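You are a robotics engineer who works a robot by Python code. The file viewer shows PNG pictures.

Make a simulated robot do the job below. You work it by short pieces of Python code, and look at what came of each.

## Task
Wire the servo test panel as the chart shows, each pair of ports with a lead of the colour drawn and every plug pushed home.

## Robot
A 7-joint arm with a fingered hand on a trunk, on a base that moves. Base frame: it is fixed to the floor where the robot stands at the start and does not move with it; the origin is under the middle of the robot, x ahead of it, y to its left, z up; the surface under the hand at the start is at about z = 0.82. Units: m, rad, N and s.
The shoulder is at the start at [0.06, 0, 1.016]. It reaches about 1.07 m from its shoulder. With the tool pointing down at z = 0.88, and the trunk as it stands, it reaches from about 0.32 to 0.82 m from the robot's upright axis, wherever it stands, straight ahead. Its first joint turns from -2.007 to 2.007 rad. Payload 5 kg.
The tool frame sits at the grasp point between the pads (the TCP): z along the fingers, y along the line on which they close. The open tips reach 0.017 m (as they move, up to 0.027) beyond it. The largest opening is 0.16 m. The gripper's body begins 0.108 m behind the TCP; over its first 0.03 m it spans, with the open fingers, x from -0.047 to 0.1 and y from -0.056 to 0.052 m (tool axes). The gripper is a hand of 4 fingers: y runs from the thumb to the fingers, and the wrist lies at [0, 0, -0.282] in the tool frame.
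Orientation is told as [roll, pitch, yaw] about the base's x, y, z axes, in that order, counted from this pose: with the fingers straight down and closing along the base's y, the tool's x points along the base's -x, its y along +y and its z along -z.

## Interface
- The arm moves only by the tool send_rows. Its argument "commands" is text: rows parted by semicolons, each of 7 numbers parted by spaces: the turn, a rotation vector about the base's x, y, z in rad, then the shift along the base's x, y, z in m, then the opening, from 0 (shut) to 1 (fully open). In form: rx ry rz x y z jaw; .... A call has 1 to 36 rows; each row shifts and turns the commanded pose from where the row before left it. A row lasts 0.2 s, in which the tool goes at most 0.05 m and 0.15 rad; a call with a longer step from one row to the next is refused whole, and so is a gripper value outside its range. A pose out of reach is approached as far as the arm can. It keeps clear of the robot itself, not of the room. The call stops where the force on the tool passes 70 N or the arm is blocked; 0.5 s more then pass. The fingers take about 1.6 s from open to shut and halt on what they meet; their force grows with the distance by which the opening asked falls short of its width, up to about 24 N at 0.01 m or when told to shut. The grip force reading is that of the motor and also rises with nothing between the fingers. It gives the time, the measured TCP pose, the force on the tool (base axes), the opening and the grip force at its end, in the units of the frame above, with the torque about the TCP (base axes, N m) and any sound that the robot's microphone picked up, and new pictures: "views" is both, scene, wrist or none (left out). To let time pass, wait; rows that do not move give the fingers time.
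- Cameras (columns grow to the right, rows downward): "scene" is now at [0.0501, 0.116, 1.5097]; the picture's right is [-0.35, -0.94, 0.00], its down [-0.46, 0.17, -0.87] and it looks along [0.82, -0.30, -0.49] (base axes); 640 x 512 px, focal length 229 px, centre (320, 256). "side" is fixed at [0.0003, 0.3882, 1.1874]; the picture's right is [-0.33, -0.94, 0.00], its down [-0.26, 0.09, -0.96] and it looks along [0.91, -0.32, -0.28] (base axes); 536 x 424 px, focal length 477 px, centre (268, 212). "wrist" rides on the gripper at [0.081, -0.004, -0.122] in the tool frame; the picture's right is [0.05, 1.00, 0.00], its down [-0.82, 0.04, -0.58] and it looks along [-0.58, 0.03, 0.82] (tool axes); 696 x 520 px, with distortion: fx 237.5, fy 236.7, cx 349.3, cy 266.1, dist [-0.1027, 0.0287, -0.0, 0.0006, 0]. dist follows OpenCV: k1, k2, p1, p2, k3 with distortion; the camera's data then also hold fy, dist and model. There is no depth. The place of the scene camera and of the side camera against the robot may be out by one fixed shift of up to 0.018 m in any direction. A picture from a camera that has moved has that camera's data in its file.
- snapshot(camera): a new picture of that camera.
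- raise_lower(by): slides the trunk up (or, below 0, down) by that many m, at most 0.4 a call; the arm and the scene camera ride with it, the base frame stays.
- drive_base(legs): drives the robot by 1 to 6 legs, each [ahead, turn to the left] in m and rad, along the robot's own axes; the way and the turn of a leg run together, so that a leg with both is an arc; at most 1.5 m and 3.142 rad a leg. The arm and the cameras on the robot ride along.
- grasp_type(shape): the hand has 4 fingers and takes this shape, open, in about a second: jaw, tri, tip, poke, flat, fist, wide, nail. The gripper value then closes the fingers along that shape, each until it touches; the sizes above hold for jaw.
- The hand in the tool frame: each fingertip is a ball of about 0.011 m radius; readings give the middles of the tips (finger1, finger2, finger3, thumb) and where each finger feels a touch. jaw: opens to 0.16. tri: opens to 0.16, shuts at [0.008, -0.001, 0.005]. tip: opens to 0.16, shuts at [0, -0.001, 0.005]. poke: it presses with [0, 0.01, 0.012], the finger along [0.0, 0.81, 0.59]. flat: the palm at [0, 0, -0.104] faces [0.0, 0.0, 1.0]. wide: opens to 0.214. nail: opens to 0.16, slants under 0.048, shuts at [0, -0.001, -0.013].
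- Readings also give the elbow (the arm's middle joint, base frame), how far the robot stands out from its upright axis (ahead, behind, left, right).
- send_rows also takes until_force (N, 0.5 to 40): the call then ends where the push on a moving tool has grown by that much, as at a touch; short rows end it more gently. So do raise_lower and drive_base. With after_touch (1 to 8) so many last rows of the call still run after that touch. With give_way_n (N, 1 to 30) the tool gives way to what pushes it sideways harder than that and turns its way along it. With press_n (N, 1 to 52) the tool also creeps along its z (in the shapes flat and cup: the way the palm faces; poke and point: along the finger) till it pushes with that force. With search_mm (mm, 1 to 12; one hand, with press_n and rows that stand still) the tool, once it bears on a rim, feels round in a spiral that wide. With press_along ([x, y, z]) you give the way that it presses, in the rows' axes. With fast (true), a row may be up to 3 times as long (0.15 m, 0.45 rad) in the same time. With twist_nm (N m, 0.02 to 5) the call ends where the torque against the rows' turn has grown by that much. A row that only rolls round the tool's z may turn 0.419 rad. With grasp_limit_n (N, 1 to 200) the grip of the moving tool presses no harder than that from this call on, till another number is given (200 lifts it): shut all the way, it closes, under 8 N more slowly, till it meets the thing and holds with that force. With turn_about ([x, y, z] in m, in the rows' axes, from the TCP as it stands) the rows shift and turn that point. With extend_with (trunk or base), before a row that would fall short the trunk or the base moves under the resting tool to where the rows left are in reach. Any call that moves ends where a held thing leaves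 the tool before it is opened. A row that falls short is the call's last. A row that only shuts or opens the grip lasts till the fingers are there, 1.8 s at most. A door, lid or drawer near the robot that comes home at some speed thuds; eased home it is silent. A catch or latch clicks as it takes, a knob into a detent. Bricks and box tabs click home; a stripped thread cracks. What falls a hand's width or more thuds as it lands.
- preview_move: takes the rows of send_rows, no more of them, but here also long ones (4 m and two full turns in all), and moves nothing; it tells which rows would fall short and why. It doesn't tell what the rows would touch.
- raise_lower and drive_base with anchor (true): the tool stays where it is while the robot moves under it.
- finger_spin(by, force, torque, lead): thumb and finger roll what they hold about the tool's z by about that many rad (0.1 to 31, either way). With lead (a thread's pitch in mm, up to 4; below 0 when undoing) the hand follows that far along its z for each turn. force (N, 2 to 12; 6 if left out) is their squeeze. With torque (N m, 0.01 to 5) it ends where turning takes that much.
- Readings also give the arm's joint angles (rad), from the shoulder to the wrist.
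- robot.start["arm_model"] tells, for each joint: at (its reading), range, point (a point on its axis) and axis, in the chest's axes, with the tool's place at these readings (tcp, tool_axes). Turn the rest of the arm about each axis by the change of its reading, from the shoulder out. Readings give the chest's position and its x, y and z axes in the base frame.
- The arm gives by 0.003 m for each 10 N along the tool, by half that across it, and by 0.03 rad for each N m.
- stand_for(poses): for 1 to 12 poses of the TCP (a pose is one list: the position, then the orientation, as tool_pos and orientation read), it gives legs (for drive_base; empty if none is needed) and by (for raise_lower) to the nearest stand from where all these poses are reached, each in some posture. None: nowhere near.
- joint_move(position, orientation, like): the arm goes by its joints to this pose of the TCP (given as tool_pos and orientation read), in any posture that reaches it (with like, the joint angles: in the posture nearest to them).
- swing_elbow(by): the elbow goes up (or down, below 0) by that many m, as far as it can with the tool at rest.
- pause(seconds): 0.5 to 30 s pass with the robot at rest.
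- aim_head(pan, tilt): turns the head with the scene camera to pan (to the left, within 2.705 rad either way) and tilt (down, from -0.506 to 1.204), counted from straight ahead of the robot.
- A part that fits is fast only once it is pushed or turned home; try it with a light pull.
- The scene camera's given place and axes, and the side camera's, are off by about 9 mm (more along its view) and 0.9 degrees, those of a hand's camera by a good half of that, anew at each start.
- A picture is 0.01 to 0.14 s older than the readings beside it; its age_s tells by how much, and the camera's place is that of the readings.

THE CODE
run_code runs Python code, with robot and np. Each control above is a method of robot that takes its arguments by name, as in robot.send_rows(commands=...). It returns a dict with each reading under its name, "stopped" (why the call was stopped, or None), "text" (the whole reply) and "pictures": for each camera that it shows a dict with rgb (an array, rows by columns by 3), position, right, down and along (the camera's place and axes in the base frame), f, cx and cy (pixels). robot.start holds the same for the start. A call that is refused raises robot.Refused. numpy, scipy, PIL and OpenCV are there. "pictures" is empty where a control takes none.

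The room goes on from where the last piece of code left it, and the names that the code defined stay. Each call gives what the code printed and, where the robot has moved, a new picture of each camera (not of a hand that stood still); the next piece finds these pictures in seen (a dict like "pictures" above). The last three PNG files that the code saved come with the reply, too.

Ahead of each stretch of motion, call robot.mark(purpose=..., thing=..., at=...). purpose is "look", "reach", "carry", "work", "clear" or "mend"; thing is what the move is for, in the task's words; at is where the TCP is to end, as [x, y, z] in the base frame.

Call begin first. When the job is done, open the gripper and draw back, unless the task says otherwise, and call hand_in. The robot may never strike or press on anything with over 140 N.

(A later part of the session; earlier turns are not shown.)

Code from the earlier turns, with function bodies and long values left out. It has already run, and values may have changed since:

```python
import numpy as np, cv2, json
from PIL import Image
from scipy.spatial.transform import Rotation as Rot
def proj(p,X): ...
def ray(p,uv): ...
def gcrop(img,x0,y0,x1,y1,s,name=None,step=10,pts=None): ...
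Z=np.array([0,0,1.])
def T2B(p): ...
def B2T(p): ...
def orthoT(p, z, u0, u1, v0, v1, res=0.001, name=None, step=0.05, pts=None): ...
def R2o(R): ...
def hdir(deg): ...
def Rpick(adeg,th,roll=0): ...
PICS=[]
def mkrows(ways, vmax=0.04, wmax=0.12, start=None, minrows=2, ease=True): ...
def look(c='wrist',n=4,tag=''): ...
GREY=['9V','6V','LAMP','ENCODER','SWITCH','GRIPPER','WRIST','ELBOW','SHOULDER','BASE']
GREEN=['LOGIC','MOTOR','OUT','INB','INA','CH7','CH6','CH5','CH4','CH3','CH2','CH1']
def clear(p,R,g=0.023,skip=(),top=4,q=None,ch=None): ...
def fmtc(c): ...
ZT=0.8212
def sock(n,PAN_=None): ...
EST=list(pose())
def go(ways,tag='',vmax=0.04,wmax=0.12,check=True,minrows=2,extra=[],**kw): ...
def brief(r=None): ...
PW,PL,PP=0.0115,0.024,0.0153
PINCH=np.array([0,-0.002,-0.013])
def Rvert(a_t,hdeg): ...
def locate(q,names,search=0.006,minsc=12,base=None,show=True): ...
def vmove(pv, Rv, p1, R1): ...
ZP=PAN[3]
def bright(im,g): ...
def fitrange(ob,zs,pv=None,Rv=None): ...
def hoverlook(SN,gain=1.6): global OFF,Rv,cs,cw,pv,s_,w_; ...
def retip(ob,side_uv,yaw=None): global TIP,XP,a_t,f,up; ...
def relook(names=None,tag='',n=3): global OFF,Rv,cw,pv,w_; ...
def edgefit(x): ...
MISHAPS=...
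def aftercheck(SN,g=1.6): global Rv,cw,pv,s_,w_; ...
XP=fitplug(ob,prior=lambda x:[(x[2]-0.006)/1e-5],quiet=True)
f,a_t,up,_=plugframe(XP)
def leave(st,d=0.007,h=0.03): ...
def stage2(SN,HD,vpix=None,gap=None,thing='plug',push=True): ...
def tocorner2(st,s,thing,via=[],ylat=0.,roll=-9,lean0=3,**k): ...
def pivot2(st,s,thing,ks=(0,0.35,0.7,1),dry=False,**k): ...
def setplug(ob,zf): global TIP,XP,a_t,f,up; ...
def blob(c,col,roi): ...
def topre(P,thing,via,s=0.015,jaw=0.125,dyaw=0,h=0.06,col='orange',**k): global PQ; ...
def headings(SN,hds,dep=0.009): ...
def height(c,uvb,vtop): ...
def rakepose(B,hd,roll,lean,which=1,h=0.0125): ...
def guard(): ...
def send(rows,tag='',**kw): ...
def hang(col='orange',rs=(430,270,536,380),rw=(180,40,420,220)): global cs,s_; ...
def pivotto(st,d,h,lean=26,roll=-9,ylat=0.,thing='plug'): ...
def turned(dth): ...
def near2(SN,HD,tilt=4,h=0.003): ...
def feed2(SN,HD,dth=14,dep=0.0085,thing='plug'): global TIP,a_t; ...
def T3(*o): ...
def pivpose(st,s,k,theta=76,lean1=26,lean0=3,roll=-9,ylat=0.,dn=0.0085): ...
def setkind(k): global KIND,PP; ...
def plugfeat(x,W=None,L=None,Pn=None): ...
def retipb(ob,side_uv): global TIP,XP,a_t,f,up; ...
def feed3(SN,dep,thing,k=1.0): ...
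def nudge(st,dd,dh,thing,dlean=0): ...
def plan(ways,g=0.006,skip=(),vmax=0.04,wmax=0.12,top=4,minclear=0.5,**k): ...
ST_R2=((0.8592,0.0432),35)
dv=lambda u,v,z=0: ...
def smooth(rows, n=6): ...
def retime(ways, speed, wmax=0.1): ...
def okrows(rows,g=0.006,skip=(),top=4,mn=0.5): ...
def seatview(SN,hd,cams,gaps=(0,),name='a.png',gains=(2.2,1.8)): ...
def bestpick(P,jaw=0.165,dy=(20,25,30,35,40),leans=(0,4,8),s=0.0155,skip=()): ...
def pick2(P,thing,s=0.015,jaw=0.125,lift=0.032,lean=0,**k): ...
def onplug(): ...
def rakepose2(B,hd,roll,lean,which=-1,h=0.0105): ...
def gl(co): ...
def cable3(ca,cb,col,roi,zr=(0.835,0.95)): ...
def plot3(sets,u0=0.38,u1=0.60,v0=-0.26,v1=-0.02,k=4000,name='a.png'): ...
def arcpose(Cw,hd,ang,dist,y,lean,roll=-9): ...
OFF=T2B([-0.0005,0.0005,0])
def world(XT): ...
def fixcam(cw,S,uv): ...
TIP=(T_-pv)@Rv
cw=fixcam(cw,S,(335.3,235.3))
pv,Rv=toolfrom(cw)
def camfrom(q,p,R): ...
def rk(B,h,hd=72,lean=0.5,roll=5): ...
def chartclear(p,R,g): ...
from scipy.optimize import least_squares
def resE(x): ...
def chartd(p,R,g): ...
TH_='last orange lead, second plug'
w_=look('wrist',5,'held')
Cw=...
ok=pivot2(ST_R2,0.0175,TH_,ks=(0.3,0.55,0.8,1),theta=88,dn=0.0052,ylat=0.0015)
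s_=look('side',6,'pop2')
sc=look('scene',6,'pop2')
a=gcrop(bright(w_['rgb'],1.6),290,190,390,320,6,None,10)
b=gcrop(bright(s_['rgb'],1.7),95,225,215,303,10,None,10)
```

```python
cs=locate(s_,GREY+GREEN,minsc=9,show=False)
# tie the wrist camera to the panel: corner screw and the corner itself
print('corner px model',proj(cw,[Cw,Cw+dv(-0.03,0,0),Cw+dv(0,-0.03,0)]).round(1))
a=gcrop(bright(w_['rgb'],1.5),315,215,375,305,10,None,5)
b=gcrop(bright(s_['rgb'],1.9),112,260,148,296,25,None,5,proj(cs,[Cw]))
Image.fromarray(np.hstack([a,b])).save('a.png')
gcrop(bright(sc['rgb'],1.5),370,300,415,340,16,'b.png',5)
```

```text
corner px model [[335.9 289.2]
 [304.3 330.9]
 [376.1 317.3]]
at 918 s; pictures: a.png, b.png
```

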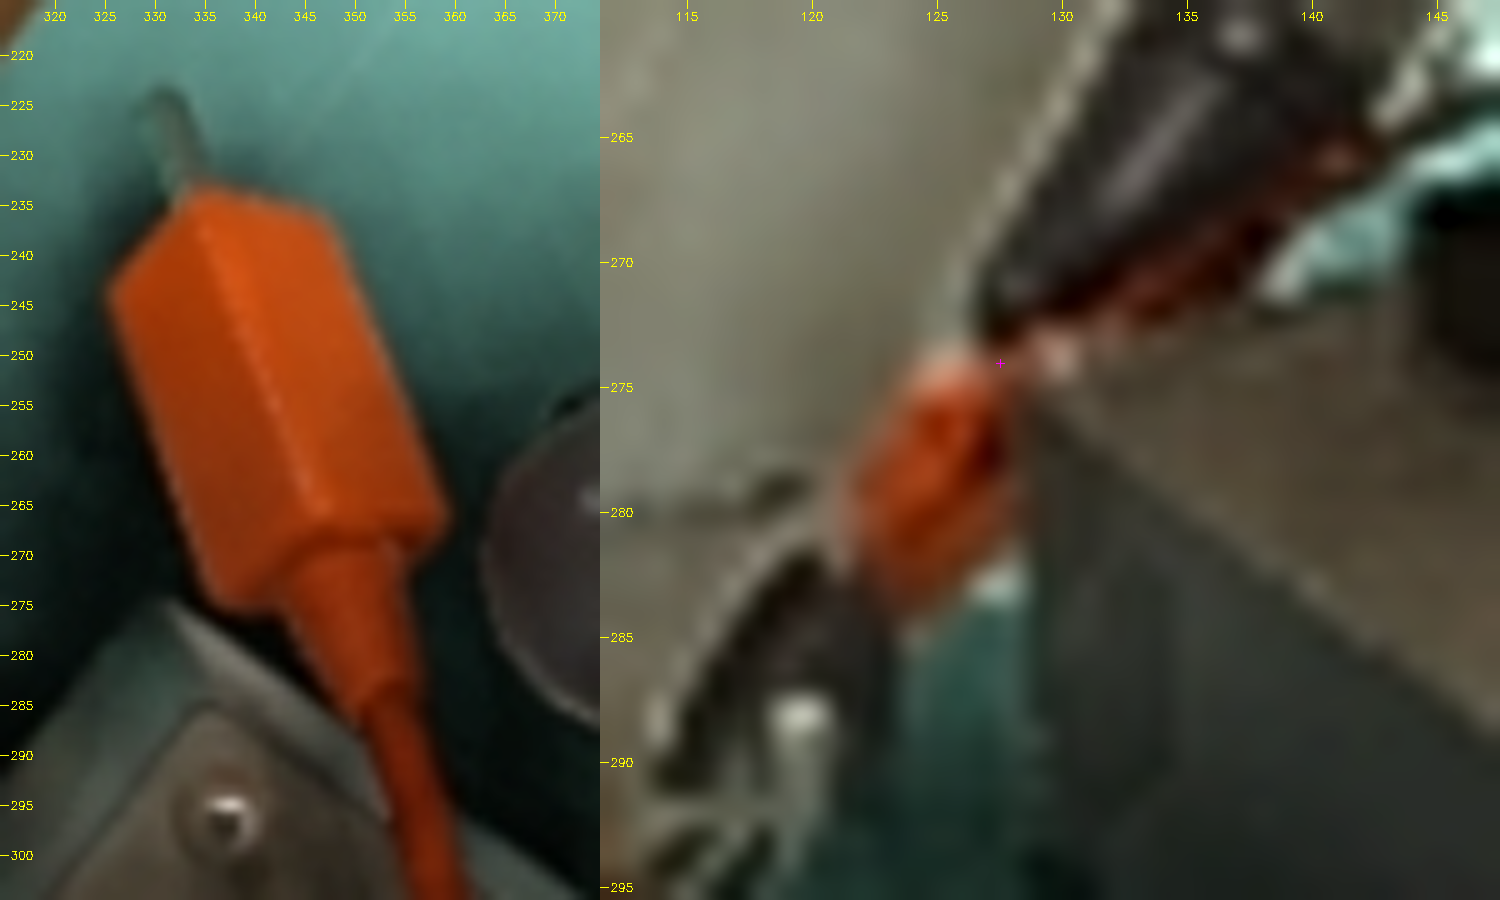

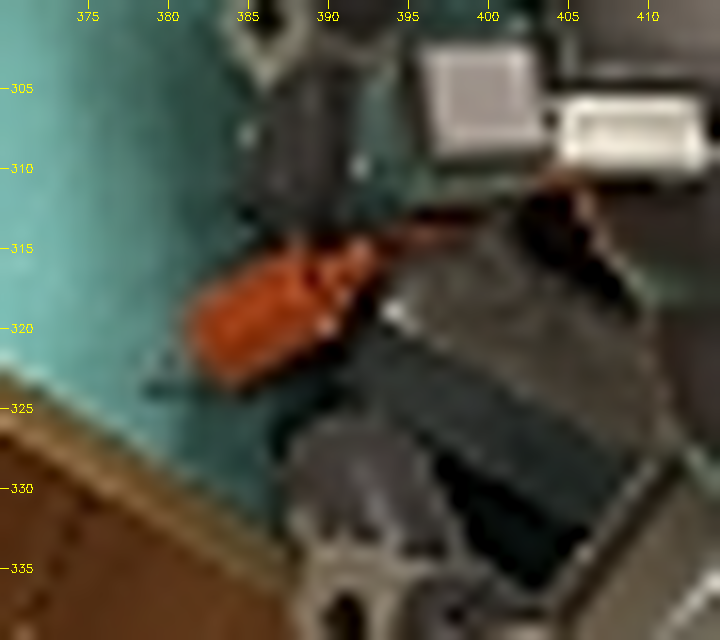

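```python
def plugR(H,ph,ro):
    a=hdir(H)*np.cos(np.radians(ph))-Z*np.sin(np.radians(ph)); u_=hdir(H)*np.sin(np.radians(ph))+Z*np.cos(np.radians(ph)); l_=hdir(H+90)
    c,s=np.cos(np.radians(ro)),np.sin(np.radians(ro)); return a,l_*c+u_*s,u_*c-l_*s   # axis, left normal, up normal (ro>0: left side raised)
def boxfeat(x):
    a,l_,u_=plugR(*x[3:6]); c0=T2B(x[:3]*1e-3); hw=0.00535; hl=0.0118
    return np.array([c0+a*hl+(l_+u_)*hw,c0+a*hl+(l_-u_)*hw,c0+a*hl+(u_-l_)*hw,c0-a*hl+(l_+u_)*hw,c0-a*hl+(l_-u_)*hw,c0-a*hl+(u_-l_)*hw,c0+a*(0.012+PP-0.0012),c0-a*0.0225])
obsB=np.array([(334.7,233.6),(325.5,243.5),(346.7,236.4),(346.4,267),(335.5,274.8),(359,266.5),(330.8,225.3),(352.5,284.5)])
for tipz in (None,0.0017,0.006):
    fun=lambda x:np.r_[(proj(cw,boxfeat(x))-obsB).ravel(),0 if tipz is None else (boxfeat(x)[6,2]-ZT-tipz)*3e3]
    sol=least_squares(fun,[878,52,842,55,40,25]); xb=sol.x; F_=boxfeat(xb)
    print(tipz,xb.round(1),'rms %.2f'%np.sqrt(np.mean(sol.fun**2)),'tip',B2T(F_[6]).round(4),'boot end',B2T(F_[7]).round(4),'side px',proj(cs,F_[[3,4,7]]).round(1).tolist())
```

```text
None [876.5  47.8 832.4  53.1  36.1  40.3] rms 0.63 tip [0.8892 0.0647 0.817 ] boot end [0.8656 0.0333 0.8457] side px [[124.0, 277.7], [126.2, 282.9], [131.8, 277.3]]
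0.0017 [876.5  49.1 839.4  52.6  39.4  39.9] rms 0.78 tip [0.8887 0.0651 0.8228] boot end [0.8659 0.0353 0.8537] side px [[122.5, 274.1], [125.0, 279.1], [130.3, 273.3]]
0.006 [876.5  50.  844.5  52.1  41.8  39.6] rms 1.03 tip [0.8884 0.0654 0.8271] boot end [0.8662 0.0368 0.8595] side px [[121.4, 271.4], [124.0, 276.3], [129.1, 270.3]]
at 918 s; pictures: none, as the robot has not moved
```

```python
fun=lambda x:np.r_[(proj(cw,boxfeat(x))-obsB).ravel(),(boxfeat(x)[6,2]-ZT-0.0017)*3e3]; xb=least_squares(fun,[878,52,842,55,40,25]).x
S=sock('SHOULDER')
for th in (65,70,75,80):
    a_=np.array([np.cos(np.radians(th)),0,np.sin(np.radians(th))]); tip_=PINCH+a_*(0.017+PP)
    out=[]
    for hd in (-70,-60,-50,-40,40,50,60,70,90,110,130):
        Ri=Rvert(a_,hd); c=clear(S-Z*0.006-Ri@tip_,Ri,0.006,top=2); c2=clear(S-Z*0.006-Ri@tip_,Ri,0.0152,top=1); out.append((c[0][0],hd,fmtc(c),fmtc(c2)))
    print('theta',th); [print('   ',o[1:]) for o in sorted(out,reverse=True)[:4]]
```

```text
theta 65
    (50, 'finger/plug BASE 2.8; thumb/parts 5.9', 'finger/plug BASE 4.1')
    (40, 'spare/plug CH1 -2.5; spare/panel 2.7', 'spare/plug CH1 2.9')
    (60, 'finger/plug BASE -3.7; thumb/plug ELBOW 1.5', 'finger/plug BASE -2.3')
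    (70, 'finger/plug BASE -10.4; thumb/plug ELBOW -4.9', 'finger/plug BASE -9.3')
theta 70
    (50, 'finger/plug BASE 3.8; thumb/parts 6.3', 'finger/plug BASE 4.6')
    (40, 'spare/plug CH1 -2.3; thumb/parts 4.4', 'spare/plug CH1 1.2')
    (60, 'finger/plug BASE -2.9; thumb/plug ELBOW 1.0', 'finger/plug BASE -1.8')
    (70, 'finger/plug BASE -9.7; thumb/plug ELBOW -5.5', 'finger/plug BASE -8.6')
theta 75
    (50, 'finger/plug BASE 4.5; thumb/plug ELBOW 6.4', 'finger/plug BASE 5.2')
    (40, 'spare/plug CH1 -2.0; thumb/parts 4.7', 'spare/plug CH1 -0.9')
    (60, 'finger/plug BASE -2.1; thumb/plug ELBOW 0.5', 'finger/plug BASE -1.3')
    (-40, 'spare/panel -7.5; thumb/parts 5.7', 'spare/plug CH3 -2.0')
theta 80
    (50, 'finger/plug BASE 5.1; spare/panel 5.3', 'finger/plug BASE 5.7')
    (60, 'finger/plug BASE -1.4; thumb/plug ELBOW 0.0', 'finger/plug BASE -0.7')
    (40, 'spare/plug CH1 -1.5; thumb/parts 5.0', 'spare/plug CH1 -2.6')
    (-40, 'spare/panel -5.3; thumb/parts 5.6', 'spare/plug CH3 -0.1')
at 918 s; pictures: none, as the robot has not moved
```

```python
aB,lB,uB=plugR(*xb[3:6]); cB=T2B(xb[:3]*1e-3); pinB=cB-aB*0.0035
print('pinch now',B2T(pv+Rv@PINCH),'target',B2T(pinB))
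res=[]
for h_ in (18,24,30,36,42):
  for le in (24,28,32):
    for ro in (-6,-3,0,3):
        R=Rpick(h_,le,ro); p=pinB-R@PINCH; th_dir=-R[:,1]
        mis=np.degrees(np.arctan2(-th_dir@uB,th_dir@lB)); yaw=np.degrees(np.arcsin(th_dir@aB)); at_=aB@R; th=np.degrees(np.arctan2(at_[2],at_[0]))
        c1=clear(p,R,0.031,top=1); c2=clear(p,R,0.009,{('spare','table')},top=1)
        res.append((min(c1[0][0],c2[0][0]),h_,le,ro,round(mis),round(yaw),round(th),fmtc(c1),fmtc(c2)))
for r_ in sorted([r_ for r_ in res if r_[0]>1.5],key=lambda t:abs(t[4])+0.5*abs(t[5])-0.7*t[6])[:14]: print(r_[1:])
```

```text
pinch now [0.8665 0.0497 0.8478] target [0.8748 0.047  0.8416]
(36, 28, -3, 32, 15, 68, 'spare/table 1.6', 'thumbtip/panel 5.3')
(30, 24, -3, 28, 19, 65, 'spare/table 3.6', 'spare/panel 2.3')
(36, 32, -6, 34, 17, 71, 'nail/table 4.0', 'spare/parts 2.8')
(42, 28, -3, 36, 10, 68, 'spare/table 1.6', 'thumbtip/panel 3.9')
(42, 32, -6, 38, 12, 71, 'nail/table 4.0', 'thumbtip/panel 3.8')
(36, 24, -3, 32, 15, 64, 'spare/table 3.6', 'thumbtip/panel 5.4')
(36, 28, -6, 34, 17, 67, 'nail/table 4.0', 'nail/table 5.2')
(30, 24, -6, 30, 21, 64, 'nail/table 4.1', 'spare/parts 4.5')
(42, 24, -3, 36, 10, 64, 'spare/table 3.6', 'thumbtip/panel 3.9')
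(42, 28, -6, 38, 12, 67, 'nail/table 4.0', 'thumbtip/panel 3.9')
(36, 24, -6, 34, 17, 63, 'nail/table 4.1', 'nail/table 5.2')
(42, 24, -6, 38, 12, 63, 'nail/table 4.1', 'thumbtip/panel 3.9')
at 918 s; pictures: none, as the robot has not moved
```

```python
pinB=cB-aB*0.0045; Rg=Rpick(36,30,-4.8); pg=pinB-Rg@PINCH+(EST[0]-pv)
print(fmtc(clear(pinB-Rg@PINCH,Rg,0.031,top=4)),'|',fmtc(clear(pinB-Rg@PINCH,Rg,0.009,{('spare','table')},top=4)))
d=pg-EST[0]; print(B2T(d)*1e3)
rows=mkrows([(EST[0]+d*[0.7,0.7,0.3],Rpick(35.5,28,-7),0.2),(pg,Rg,0.2)],0.003,0.03,start=tuple(EST),minrows=4)
robot.mark(purpose='mend',thing=TH_,at=list(pg)); r=send(rows,until_force=3); brief(); relook(tag='pop3')
print('pinch rel',(B2T(pv+Rv@PINCH-pinB)*1e3).round(1))
gcrop(bright(w_['rgb'],1.5),290,205,385,315,8,'a.png',10,proj(cw,np.vstack([boxfeat(xb),pv+Rv@PINCH])))
```

```text
nail/table 5.0; spare/table 5.3; thumbtip/table 7.8; thumb/table 8.0 | spare/parts 4.5; thumbtip/panel 4.6; spare/panel 5.5; nail/table 5.9
[ 8.0363 -2.0884 -5.3505]
t 919.9 T [0.881 0.047 0.83 ] F [-0.6 -0.1 -0.8] M [0.04, -0.01, -0.01] gap 0.031 grip 0.0 | stop: 
no rings
OFF [-0.3 -0.3 -1.3]
pinch rel [ 0.5 -0.3  0.6]
at 920 s; pictures: scene, wrist, side, a.png
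```

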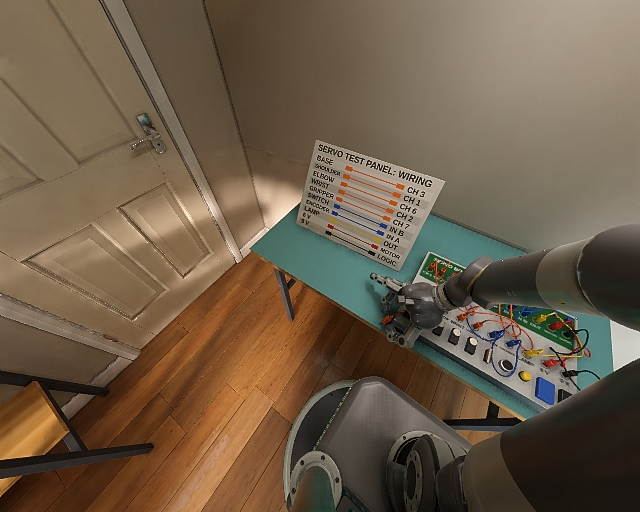

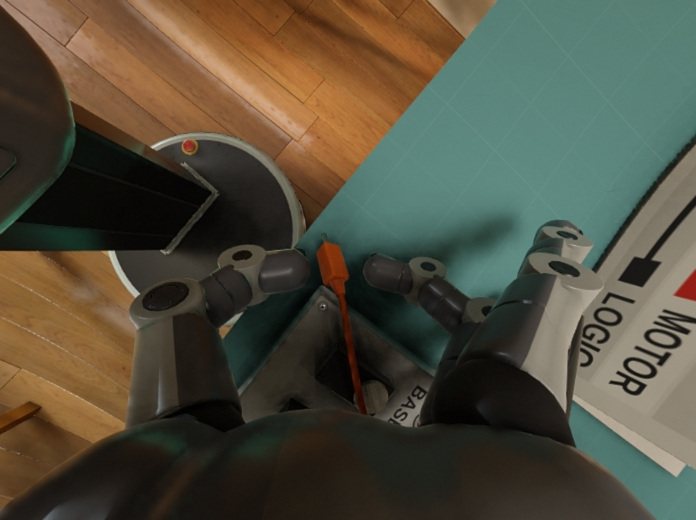

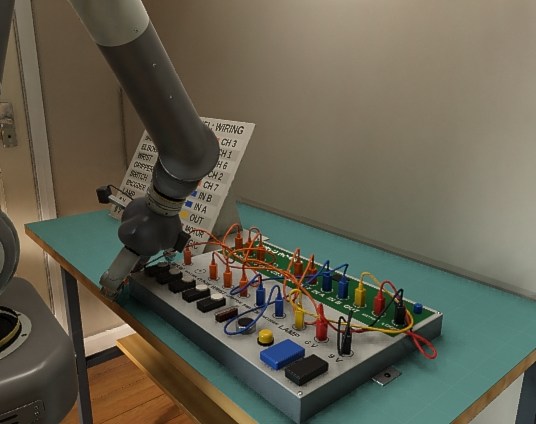

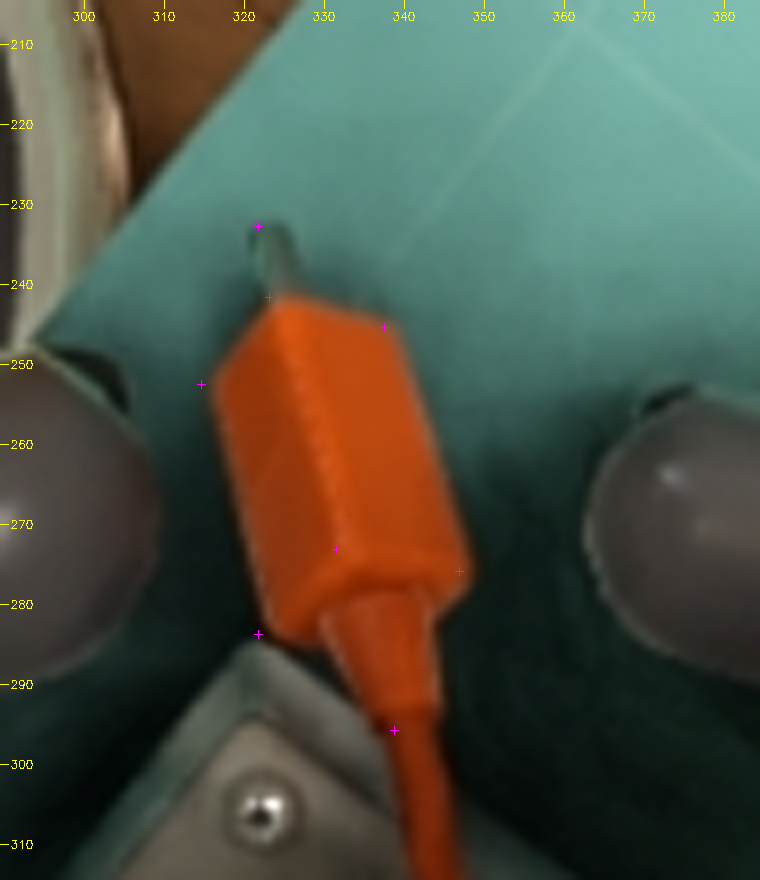

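```python
r=send([[0,0,0,0,0,0,0.]]*2,grasp_limit_n=5); brief(); relook(tag='pop4')
gcrop(bright(w_['rgb'],1.7),300,215,370,305,9,'a.png',10)
```

```text
t 921.8 T [0.8829 0.0458 0.8304] F [ 1.  -1.3  1.2] M [-0.18, -0.16, 0.01] gap 0.0096 grip 4.6 | stop: 
   mean force [0.18, 0.11, 0.32]
   touch [None, [0.0013, 0.0039, -0.0142], [-0.0347, 0.1103, 0.0043], [-0.001, -0.0095, -0.0124]]
no rings
OFF [-2.   0.2 -2. ]
at 922 s; pictures: scene, wrist, side, a.png
```

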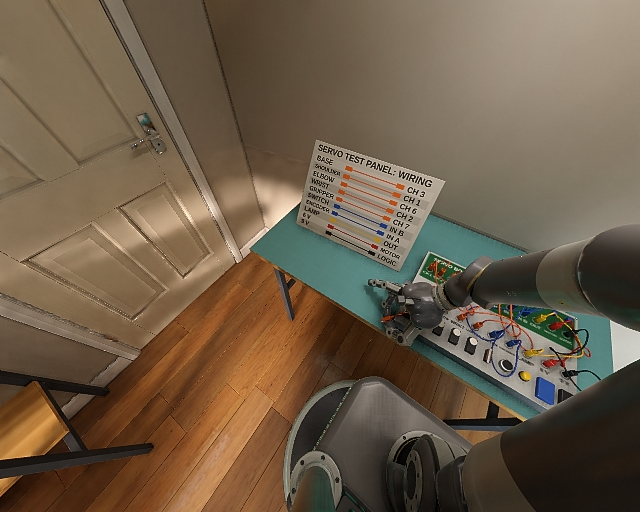

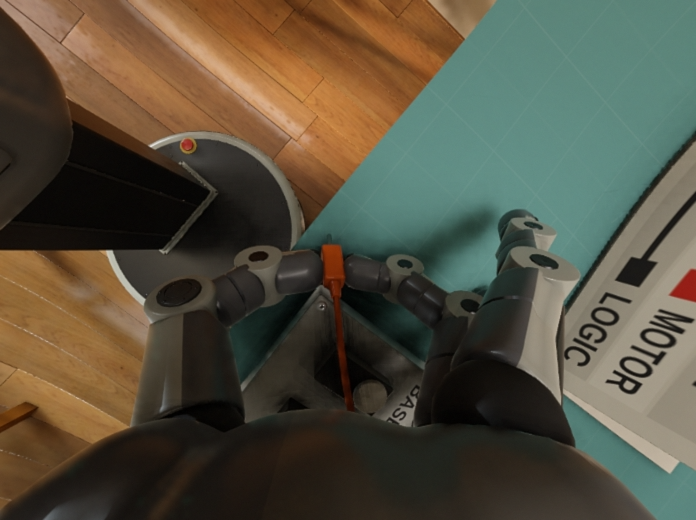

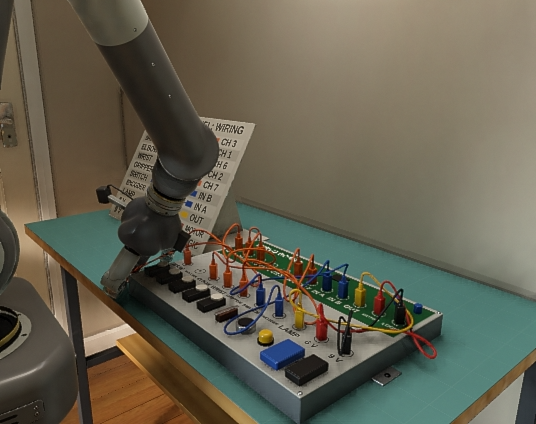

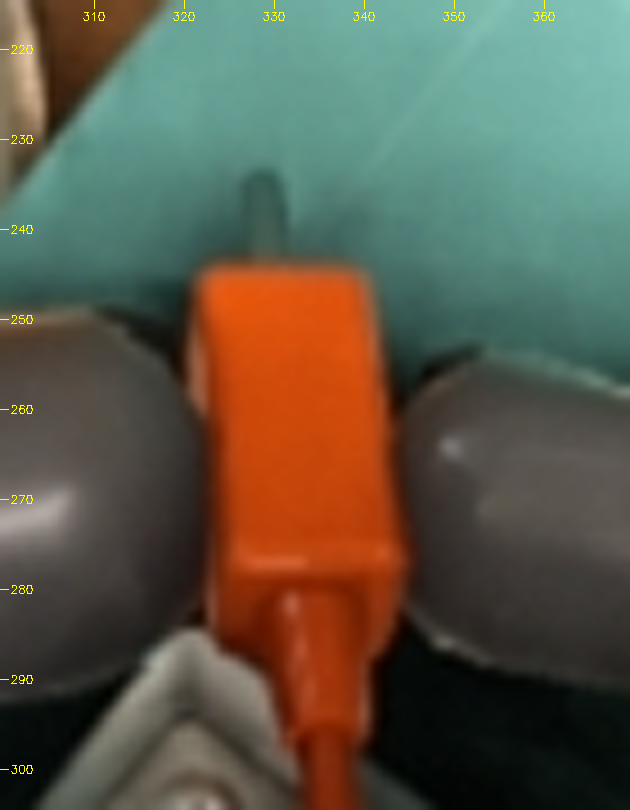

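```python
SN='SHOULDER'; S=sock(SN)
ob={'tip':(328.6,233.4),'ft':(331,244.3),'rt':(335,276.8)}
fitrange(ob,[0.000,0.002,0.004],pv,Rv); setplug(ob,0.002)
p0_,R0_=EST[0].copy(),EST[1].copy()
ways=[(p0_+Z*0.012+hdir(36)*0.002,R0_,0.),(p0_+Z*0.05+hdir(36)*0.0,Rpick(39,26,-4),0.),(T2B([0.862,0.022,0.935]),Rvert(a_t,44),0.)]
rows=retime(ways,lambda b: 0.008 if b[2]<0.85 else 0.02,wmax=0.08)
if okrows(rows,0.008,skip=(('spare','table'),),top=4):
    robot.mark(purpose='carry',thing=TH_+' to SHOULDER',at=list(S+Z*0.02)); send(rows); brief(); hoverlook(SN)
```

```text
zf 0 theta 73.3 yaw -9.0 s 14.0 up -1.0 res 0.42 tip over table 3.2
zf 2 theta 72.4 yaw -9.1 s 15.6 up 0.9 res 0.48 tip over table 1.1
zf 4 theta 71.5 yaw -9.2 s 17.1 up 2.8 res 0.55 tip over table -1.0
TIP [ 8.4 -6.5 16.4] axis [ 0.3  -0.16  0.94]
clearance: thumbtip/panel 4.2@0; spare/parts 6.8@0; thumb/panel 7.0@0; spare/panel 8.0@0 | rows 16 q [-0.39 -0.29  0.37  2.46 -0.5   0.91 -0.15]
t 925.5 T [0.862  0.0223 0.9345] F [ 0.8  0.4 -0.4] M [-0.05, 0.03, 0.01] gap 0.0084 grip 5.0 | stop: 
   touch [None, [0.0012, 0.004, -0.0146], None, [-0.0012, -0.0091, -0.0119]]
located wrist ['BASE'] shift [-0.9 -0.   0.5] rot [-1.2 -0.9 -0. ] rms 0.01
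tip rel socket [68.4 87.  60.4] tilt [0.  0.2]
at 926 s; pictures: scene, wrist, side, a.png
```

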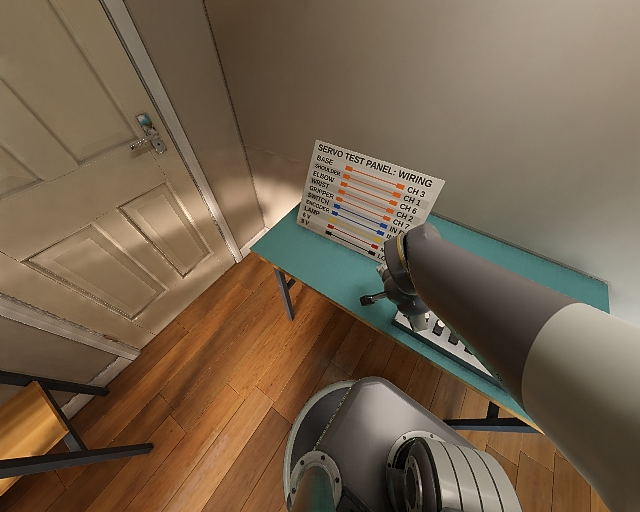

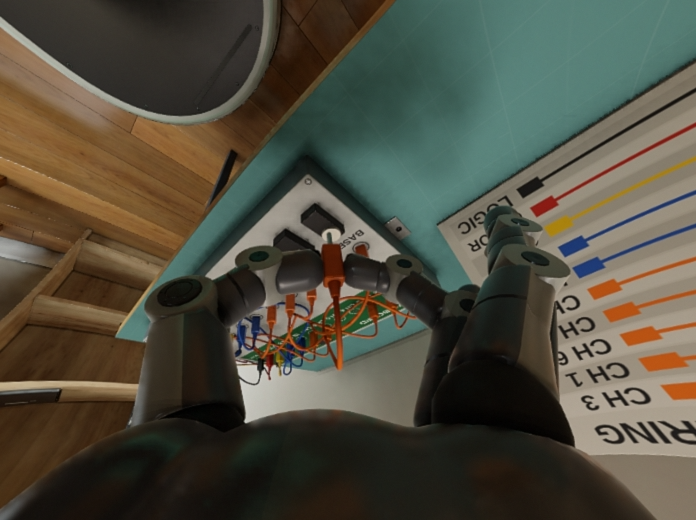

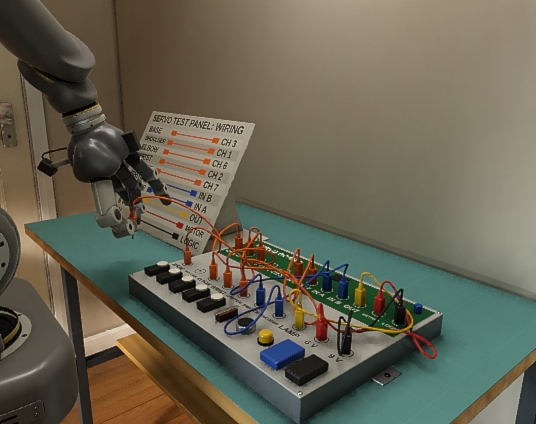

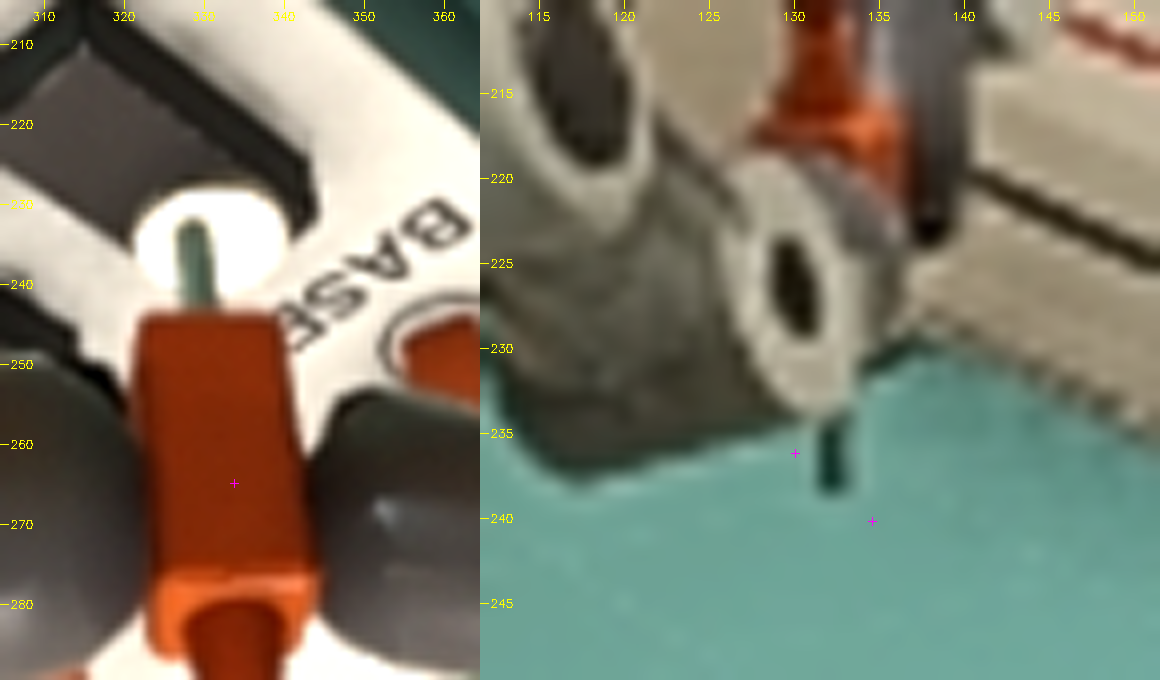

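```python
ob={'tip':(328.4,231.9),'ft':(330.8,243.6),'rt':(334.2,276.0)}
retip(ob,(132.3,238.6)); print(XP,a_t)
for hd in (42,45,48,51,54,57):
    Ri=Rvert(a_t,hd); print(hd,fmtc(clear(S-Z*0.006-Ri@TIP,Ri,0.008,top=4)),'|| open',fmtc(clear(S-Z*0.006-Ri@TIP,Ri,0.0152,top=2)))
print('stage 2')
for hd in (30,36,42,48,54):
    Rs=Rpick(hd,0); ps=S+Z*(PL-0.002)+Rs[:,1]*0.002; print(hd,fmtc(clear(ps,Rs,0.006,top=4)),'|| open',fmtc(clear(ps+Z*0.004,Rs,0.0152,top=2)))
```

```text
tip in tool [ 9.1 -6.6 17.3] [array([0.3, 0.5]), array([-0.2,  0.2])]
front [ 4.1 -4.3  2.9] theta 71.2 yaw -8.7 tip [ 9.  -6.6 17.3] pinch s 16.6 up 1.3 sd [0.2 0.1 0.1 0.7 0.4] res [ 0.7 -0.5 -0.9  1.   0.2 -0.4 -0.  -1.7]
[ 0.0041 -0.0043  0.0029 71.1725 -8.6568] [ 0.319  -0.1505  0.9357]
42 thumb/parts -1.6; spare/plug CH1 3.7; finger/plug BASE 5.9; thumb/plug ELBOW 10.6 || open thumb/parts -3.1; finger/plug BASE 6.6
45 thumb/parts -0.8; finger/plug BASE 4.3; spare/plug CH1 8.0; thumb/plug ELBOW 9.1 || open thumb/parts -2.5; finger/plug BASE 4.8
48 thumb/parts 0.1; finger/plug BASE 2.6; thumb/plug ELBOW 7.5; nail/panel 10.7 || open thumb/parts -1.7; finger/plug BASE 3.0
51 finger/plug BASE 0.9; thumb/parts 1.2; thumb/plug ELBOW 5.7; nail/panel 10.7 || open thumb/parts -0.6; finger/plug BASE 1.2
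54 finger/plug BASE -1.0; thumb/parts 2.4; thumb/plug ELBOW 3.9; thumbtip/plug ELBOW 10.6 || open finger/plug BASE -0.7; thumb/parts 0.6
57 finger/plug BASE -2.8; thumb/plug ELBOW 2.0; thumb/parts 3.8; thumbtip/plug ELBOW 9.9 || open finger/plug BASE -2.5; thumb/parts 2.0
stage 2
30 spare/plug CH1 1.9; spare/plug CH2 2.9; spare/panel 8.5; thumb/parts 12.8 || open spare/plug CH1 -6.5; spare/plug CH2 10.6
36 spare/plug CH1 -1.8; spare/panel 8.5; spare/plug CH2 12.0; thumb/plug ELBOW 12.8 || open spare/plug CH1 -5.5; thumb/plug ELBOW 13.9
42 spare/plug CH1 1.9; spare/panel 8.5; thumb/plug ELBOW 10.0; finger/plug BASE 11.4 || open spare/plug CH1 3.0; thumb/plug ELBOW 11.2
48 thumb/plug ELBOW 6.9; finger/plug BASE 8.4; spare/panel 8.5; spare/plug CH1 10.2 || open thumb/plug ELBOW 8.1; finger/plug BASE 9.4
54 thumb/plug ELBOW 3.5; finger/plug BASE 5.2; spare/panel 8.5; thumbtip/plug ELBOW 10.9 || open thumb/plug ELBOW 5.0; finger/plug BASE 6.4
at 926 s; pictures: none, as the robot has not moved
```

```python
def Rvt(hd,dr,dl=0):
    return Rot.from_rotvec(hdir(hd)*np.radians(dr)).as_matrix()@Rot.from_rotvec(-hdir(hd+90)*np.radians(dl)).as_matrix()@Rvert(a_t,hd)
res=[]
for hd in (44,46,48,50):
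  for dr in (0,2,3.5,5):
    for dl in (0,-2.5):
        Ri=Rvt(hd,dr,dl); c=clear(S-Z*0.006-Ri@TIP,Ri,0.008,top=3); c2=clear(S-Z*0.006-Ri@TIP,Ri,0.0145,top=1); res.append((min(c[0][0],c2[0][0]),hd,dr,dl,fmtc(c),fmtc(c2)))
for r_ in sorted(res,reverse=True)[:10]: print(r_[1:])
c2=dict(cw); c2['rgb']=bright(cw['rgb'],1.2)
wv=[p for p in PICS if p['tag']=='o4mid'][-1]; cm=locate(wv,GREY+GREEN,show=False)
orthoT(cm,ZP+0.0145,0.68,0.88,-0.10,0.06,res=0.00025,name='a.png',step=0.02)
```

```text
(48, 5, 0, 'finger/plug BASE 2.9; thumb/parts 4.1; thumb/plug ELBOW 7.2', 'thumb/parts 2.8')
(46, 5, 0, 'thumb/parts 3.5; finger/plug BASE 4.2; thumb/plug ELBOW 8.3', 'thumb/parts 2.2')
(44, 5, 0, 'thumb/parts 3.0; finger/plug BASE 5.4; spare/plug CH1 5.5', 'thumb/parts 1.8')
(50, 5, 0, 'finger/plug BASE 1.7; thumb/parts 4.7; thumb/plug ELBOW 6.0', 'finger/plug BASE 2.4')
(46, 5, -2.5, 'finger/plug BASE 2.4; thumb/parts 2.9; fingertip/plug BASE 9.7', 'thumb/parts 1.7')
(50, 3.5, 0, 'finger/plug BASE 1.5; thumb/parts 3.6; thumb/plug ELBOW 6.1', 'finger/plug BASE 2.1')
(48, 3.5, 0, 'finger/plug BASE 2.7; thumb/parts 2.9; thumb/plug ELBOW 7.2', 'thumb/parts 1.5')
(44, 5, -2.5, 'thumb/parts 2.4; finger/plug BASE 3.6; spare/plug CH1 7.2', 'thumb/parts 1.3')
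(48, 5, -2.5, 'finger/plug BASE 1.1; thumb/parts 3.4; thumb/plug ELBOW 8.6', 'finger/plug BASE 1.9')
(50, 2, 0, 'finger/plug BASE 1.4; thumb/parts 2.4; thumb/plug ELBOW 6.2', 'thumb/parts 0.9')
at 926 s; pictures: a.png
```

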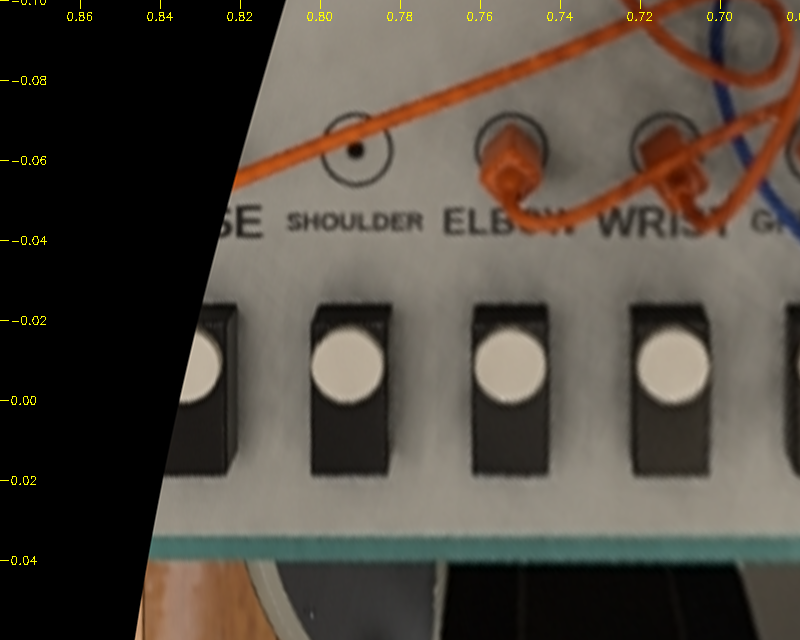

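```python
HD=47; Ri=Rvt(HD,3.0); ph=S+Z*0.035-Ri@TIP+OFF
ways=[(T2B([0.83,-0.02,0.965]),Rvt(46,1.5),0.),(ph+dv(0.003,0.004,0.045),Ri,0.),(ph,Ri,0.)]
rows=retime(ways,lambda b: 0.011 if b[2]<0.94 else 0.02,wmax=0.08)
if okrows(rows,0.008,top=4):
    send(rows); brief(); hoverlook(SN)
```

```text
clearance: thumb/plug ELBOW 22.9@11; thumbtip/plug ELBOW 25.6@11; finger/plug BASE 26.0@11; fingertip/plug BASE 26.3@11 | rows 12 q [-0.36 -0.11  0.13  2.39 -0.59  0.78 -0.34]
t 928.2 T [ 0.7933 -0.0661  0.9111] F [-0.1 -0.3 -0.3] M [-0.01, -0.02, 0.01] gap 0.0084 grip 5.0 | stop: 
   touch [None, [0.0011, 0.004, -0.014], None, [-0.0012, -0.008, -0.0122]]
located wrist ['ELBOW', 'SHOULDER', 'CH1'] shift [-0.5 -0.1 -0.1] rot [-0.3  0.4  0.2] rms 0.03
tip rel socket [-2.  -1.5 35.2] tilt [-2.3  1.8]
at 928 s; pictures: scene, wrist, side, a.png
```

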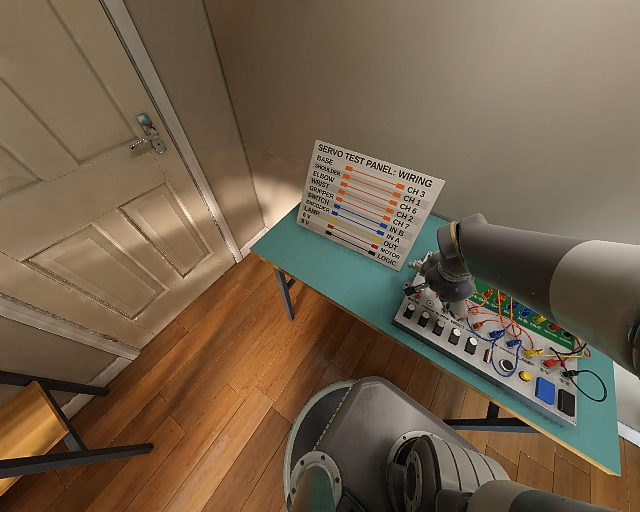

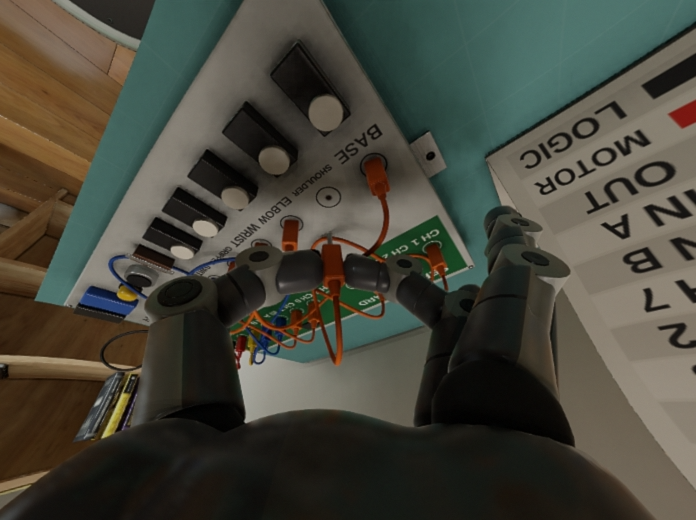

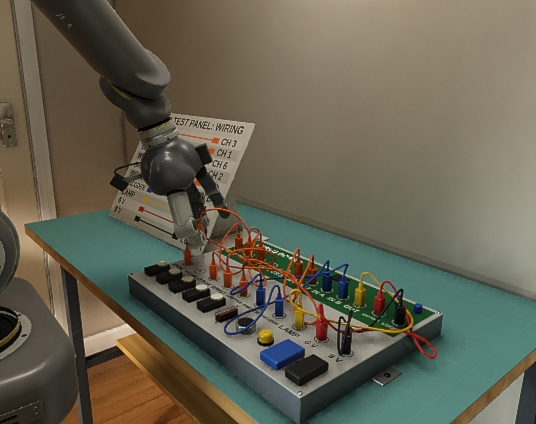

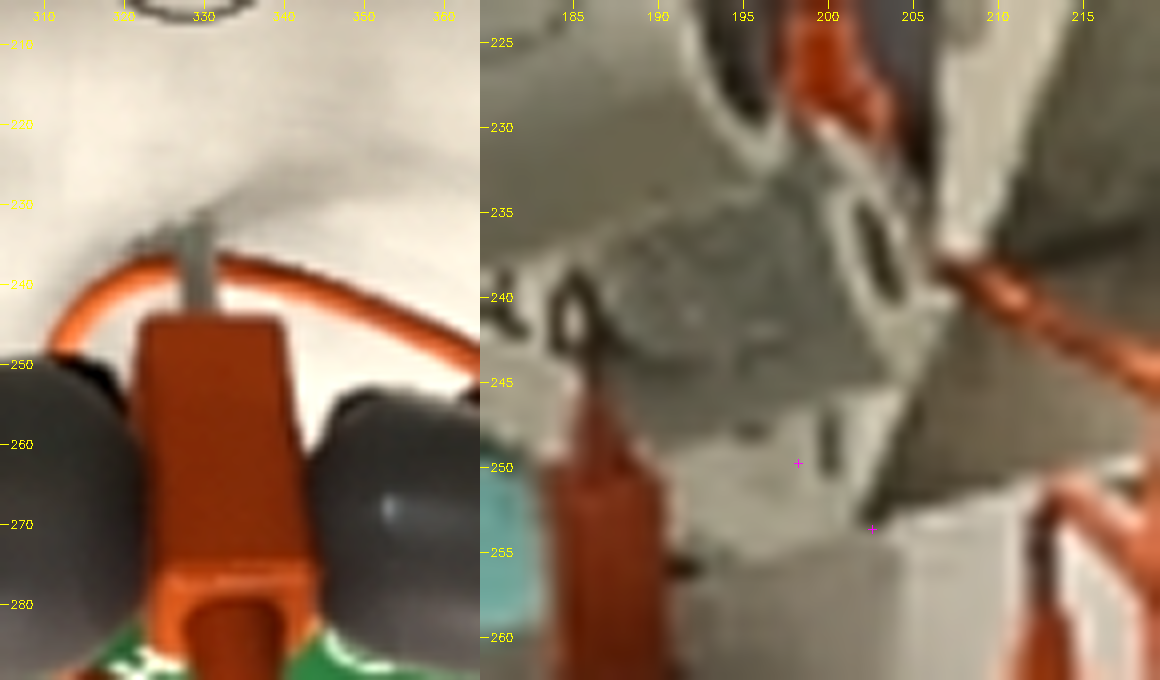

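```python
TIP0=TIP.copy(); ob={'tip':(328.6,232.2),'ft':(330.8,243.8),'rt':(334.2,276.0)}
retip(ob,(200.3,251.0)); TIP=(TIP+TIP0)/2; print(TIP)
Ri=Rvt(HD,3.0); p1,R1=vmove(pv,Rv,S+Z*0.003-Ri@TIP,Ri)
robot.mark(purpose='carry',thing=TH_+' to SHOULDER',at=list(p1))
r=go([(p1+Z*0.012,R1,0.0),(p1,R1,0.0)],vmax=0.006,wmax=0.04,minrows=2,check=False); hoverlook(SN)
```

```text
tip in tool [ 9.3 -6.4 16.3] [array([0.3, 0.6]), array([-0.2,  0.2])]
front [ 4.5 -4.2  1.9] theta 72.1 yaw -8.5 tip [ 9.2 -6.4 16.3] pinch s 15.7 up 0.3 sd [0.2 0.1 0.1 0.7 0.4] res [ 0.5 -0.4 -0.6  0.8  0.1 -0.4 -0.  -1.7]
[ 0.0092 -0.0065  0.0168]
t 930.1 T [ 0.7955 -0.0648  0.8775] F [-0.1 -0.3  0.4] M [-0.01, 0.0, 0.03] gap 0.0084 grip 5.0 | stop: 
   touch [None, [0.0011, 0.0037, -0.0143], None, [-0.0006, -0.009, -0.0118]]
located wrist ['SHOULDER', 'CH4'] shift [-1.2 -0.2  0.2] rot [ 0.3 -0.8 -0.3] rms 0.02
tip rel socket [1.4 0.3 3.2] tilt [-1.9  2.2]
at 930 s; pictures: scene, wrist, side, a.png
```

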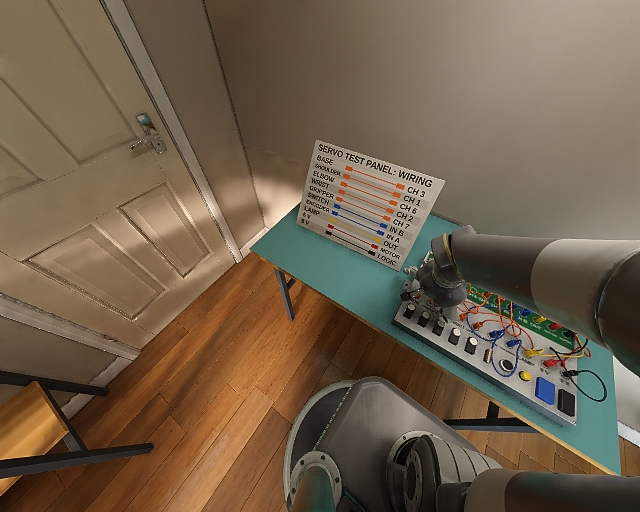

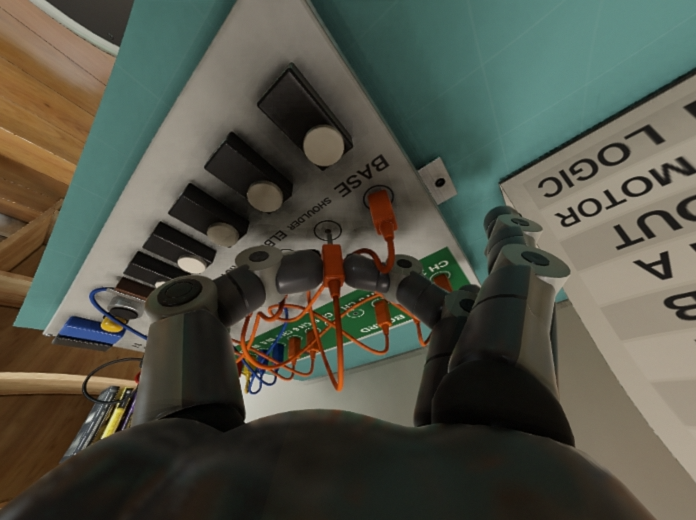

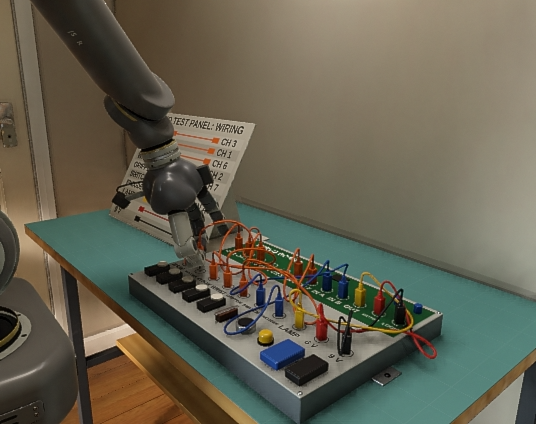

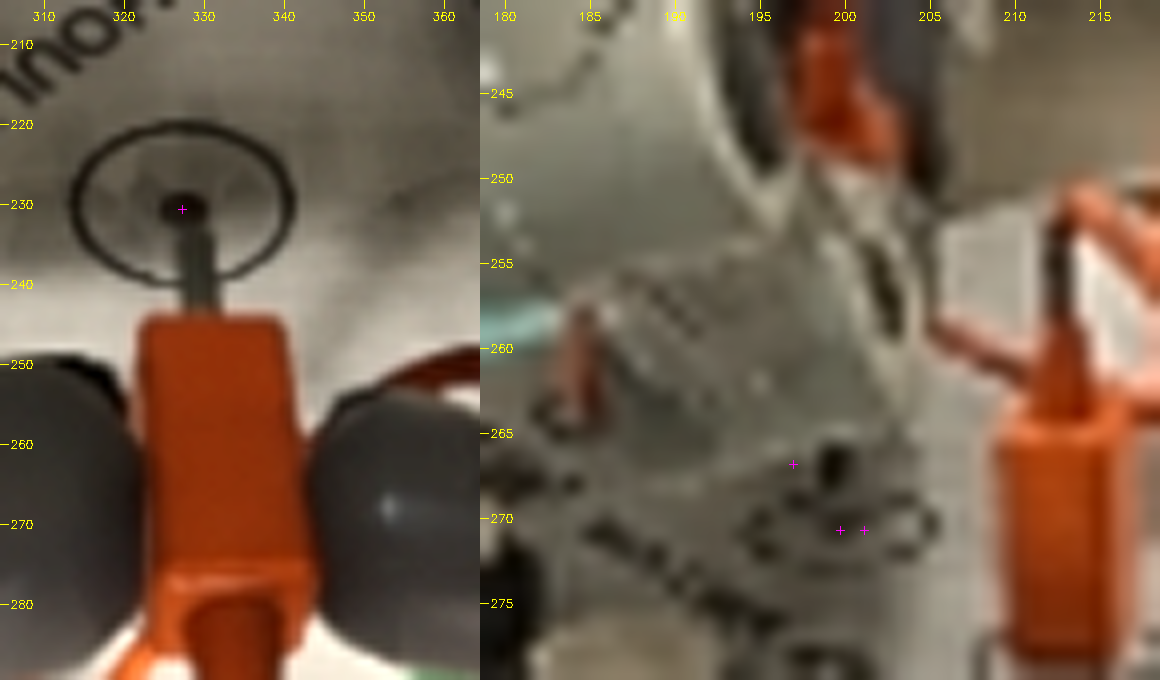

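```python
ok=feed3(SN,0.008,TH_,k=0.8); print(ok); aftercheck(SN); print(fmtc(clear(pv,Rv,0.008,top=5)))
```

```text
t 931.7 T [ 0.7952 -0.0645  0.8701] F [-0.7  0.2  3.6] M [0.04, -0.01, 0.01] gap 0.0076 grip 7.7 | stop: 
   touch [None, [0.0002, 0.0041, -0.0142], None, [-0.0012, -0.0096, -0.0122]]
NOT IN
False
tip rel socket [-0.2 -0.  -5.3]
thumb/parts 2.9; finger/plug BASE 4.5; thumb/plug ELBOW 7.0; spare/plug CH1 9.4; nail/panel 11.4
at 932 s; pictures: scene, wrist, side, a.png
```

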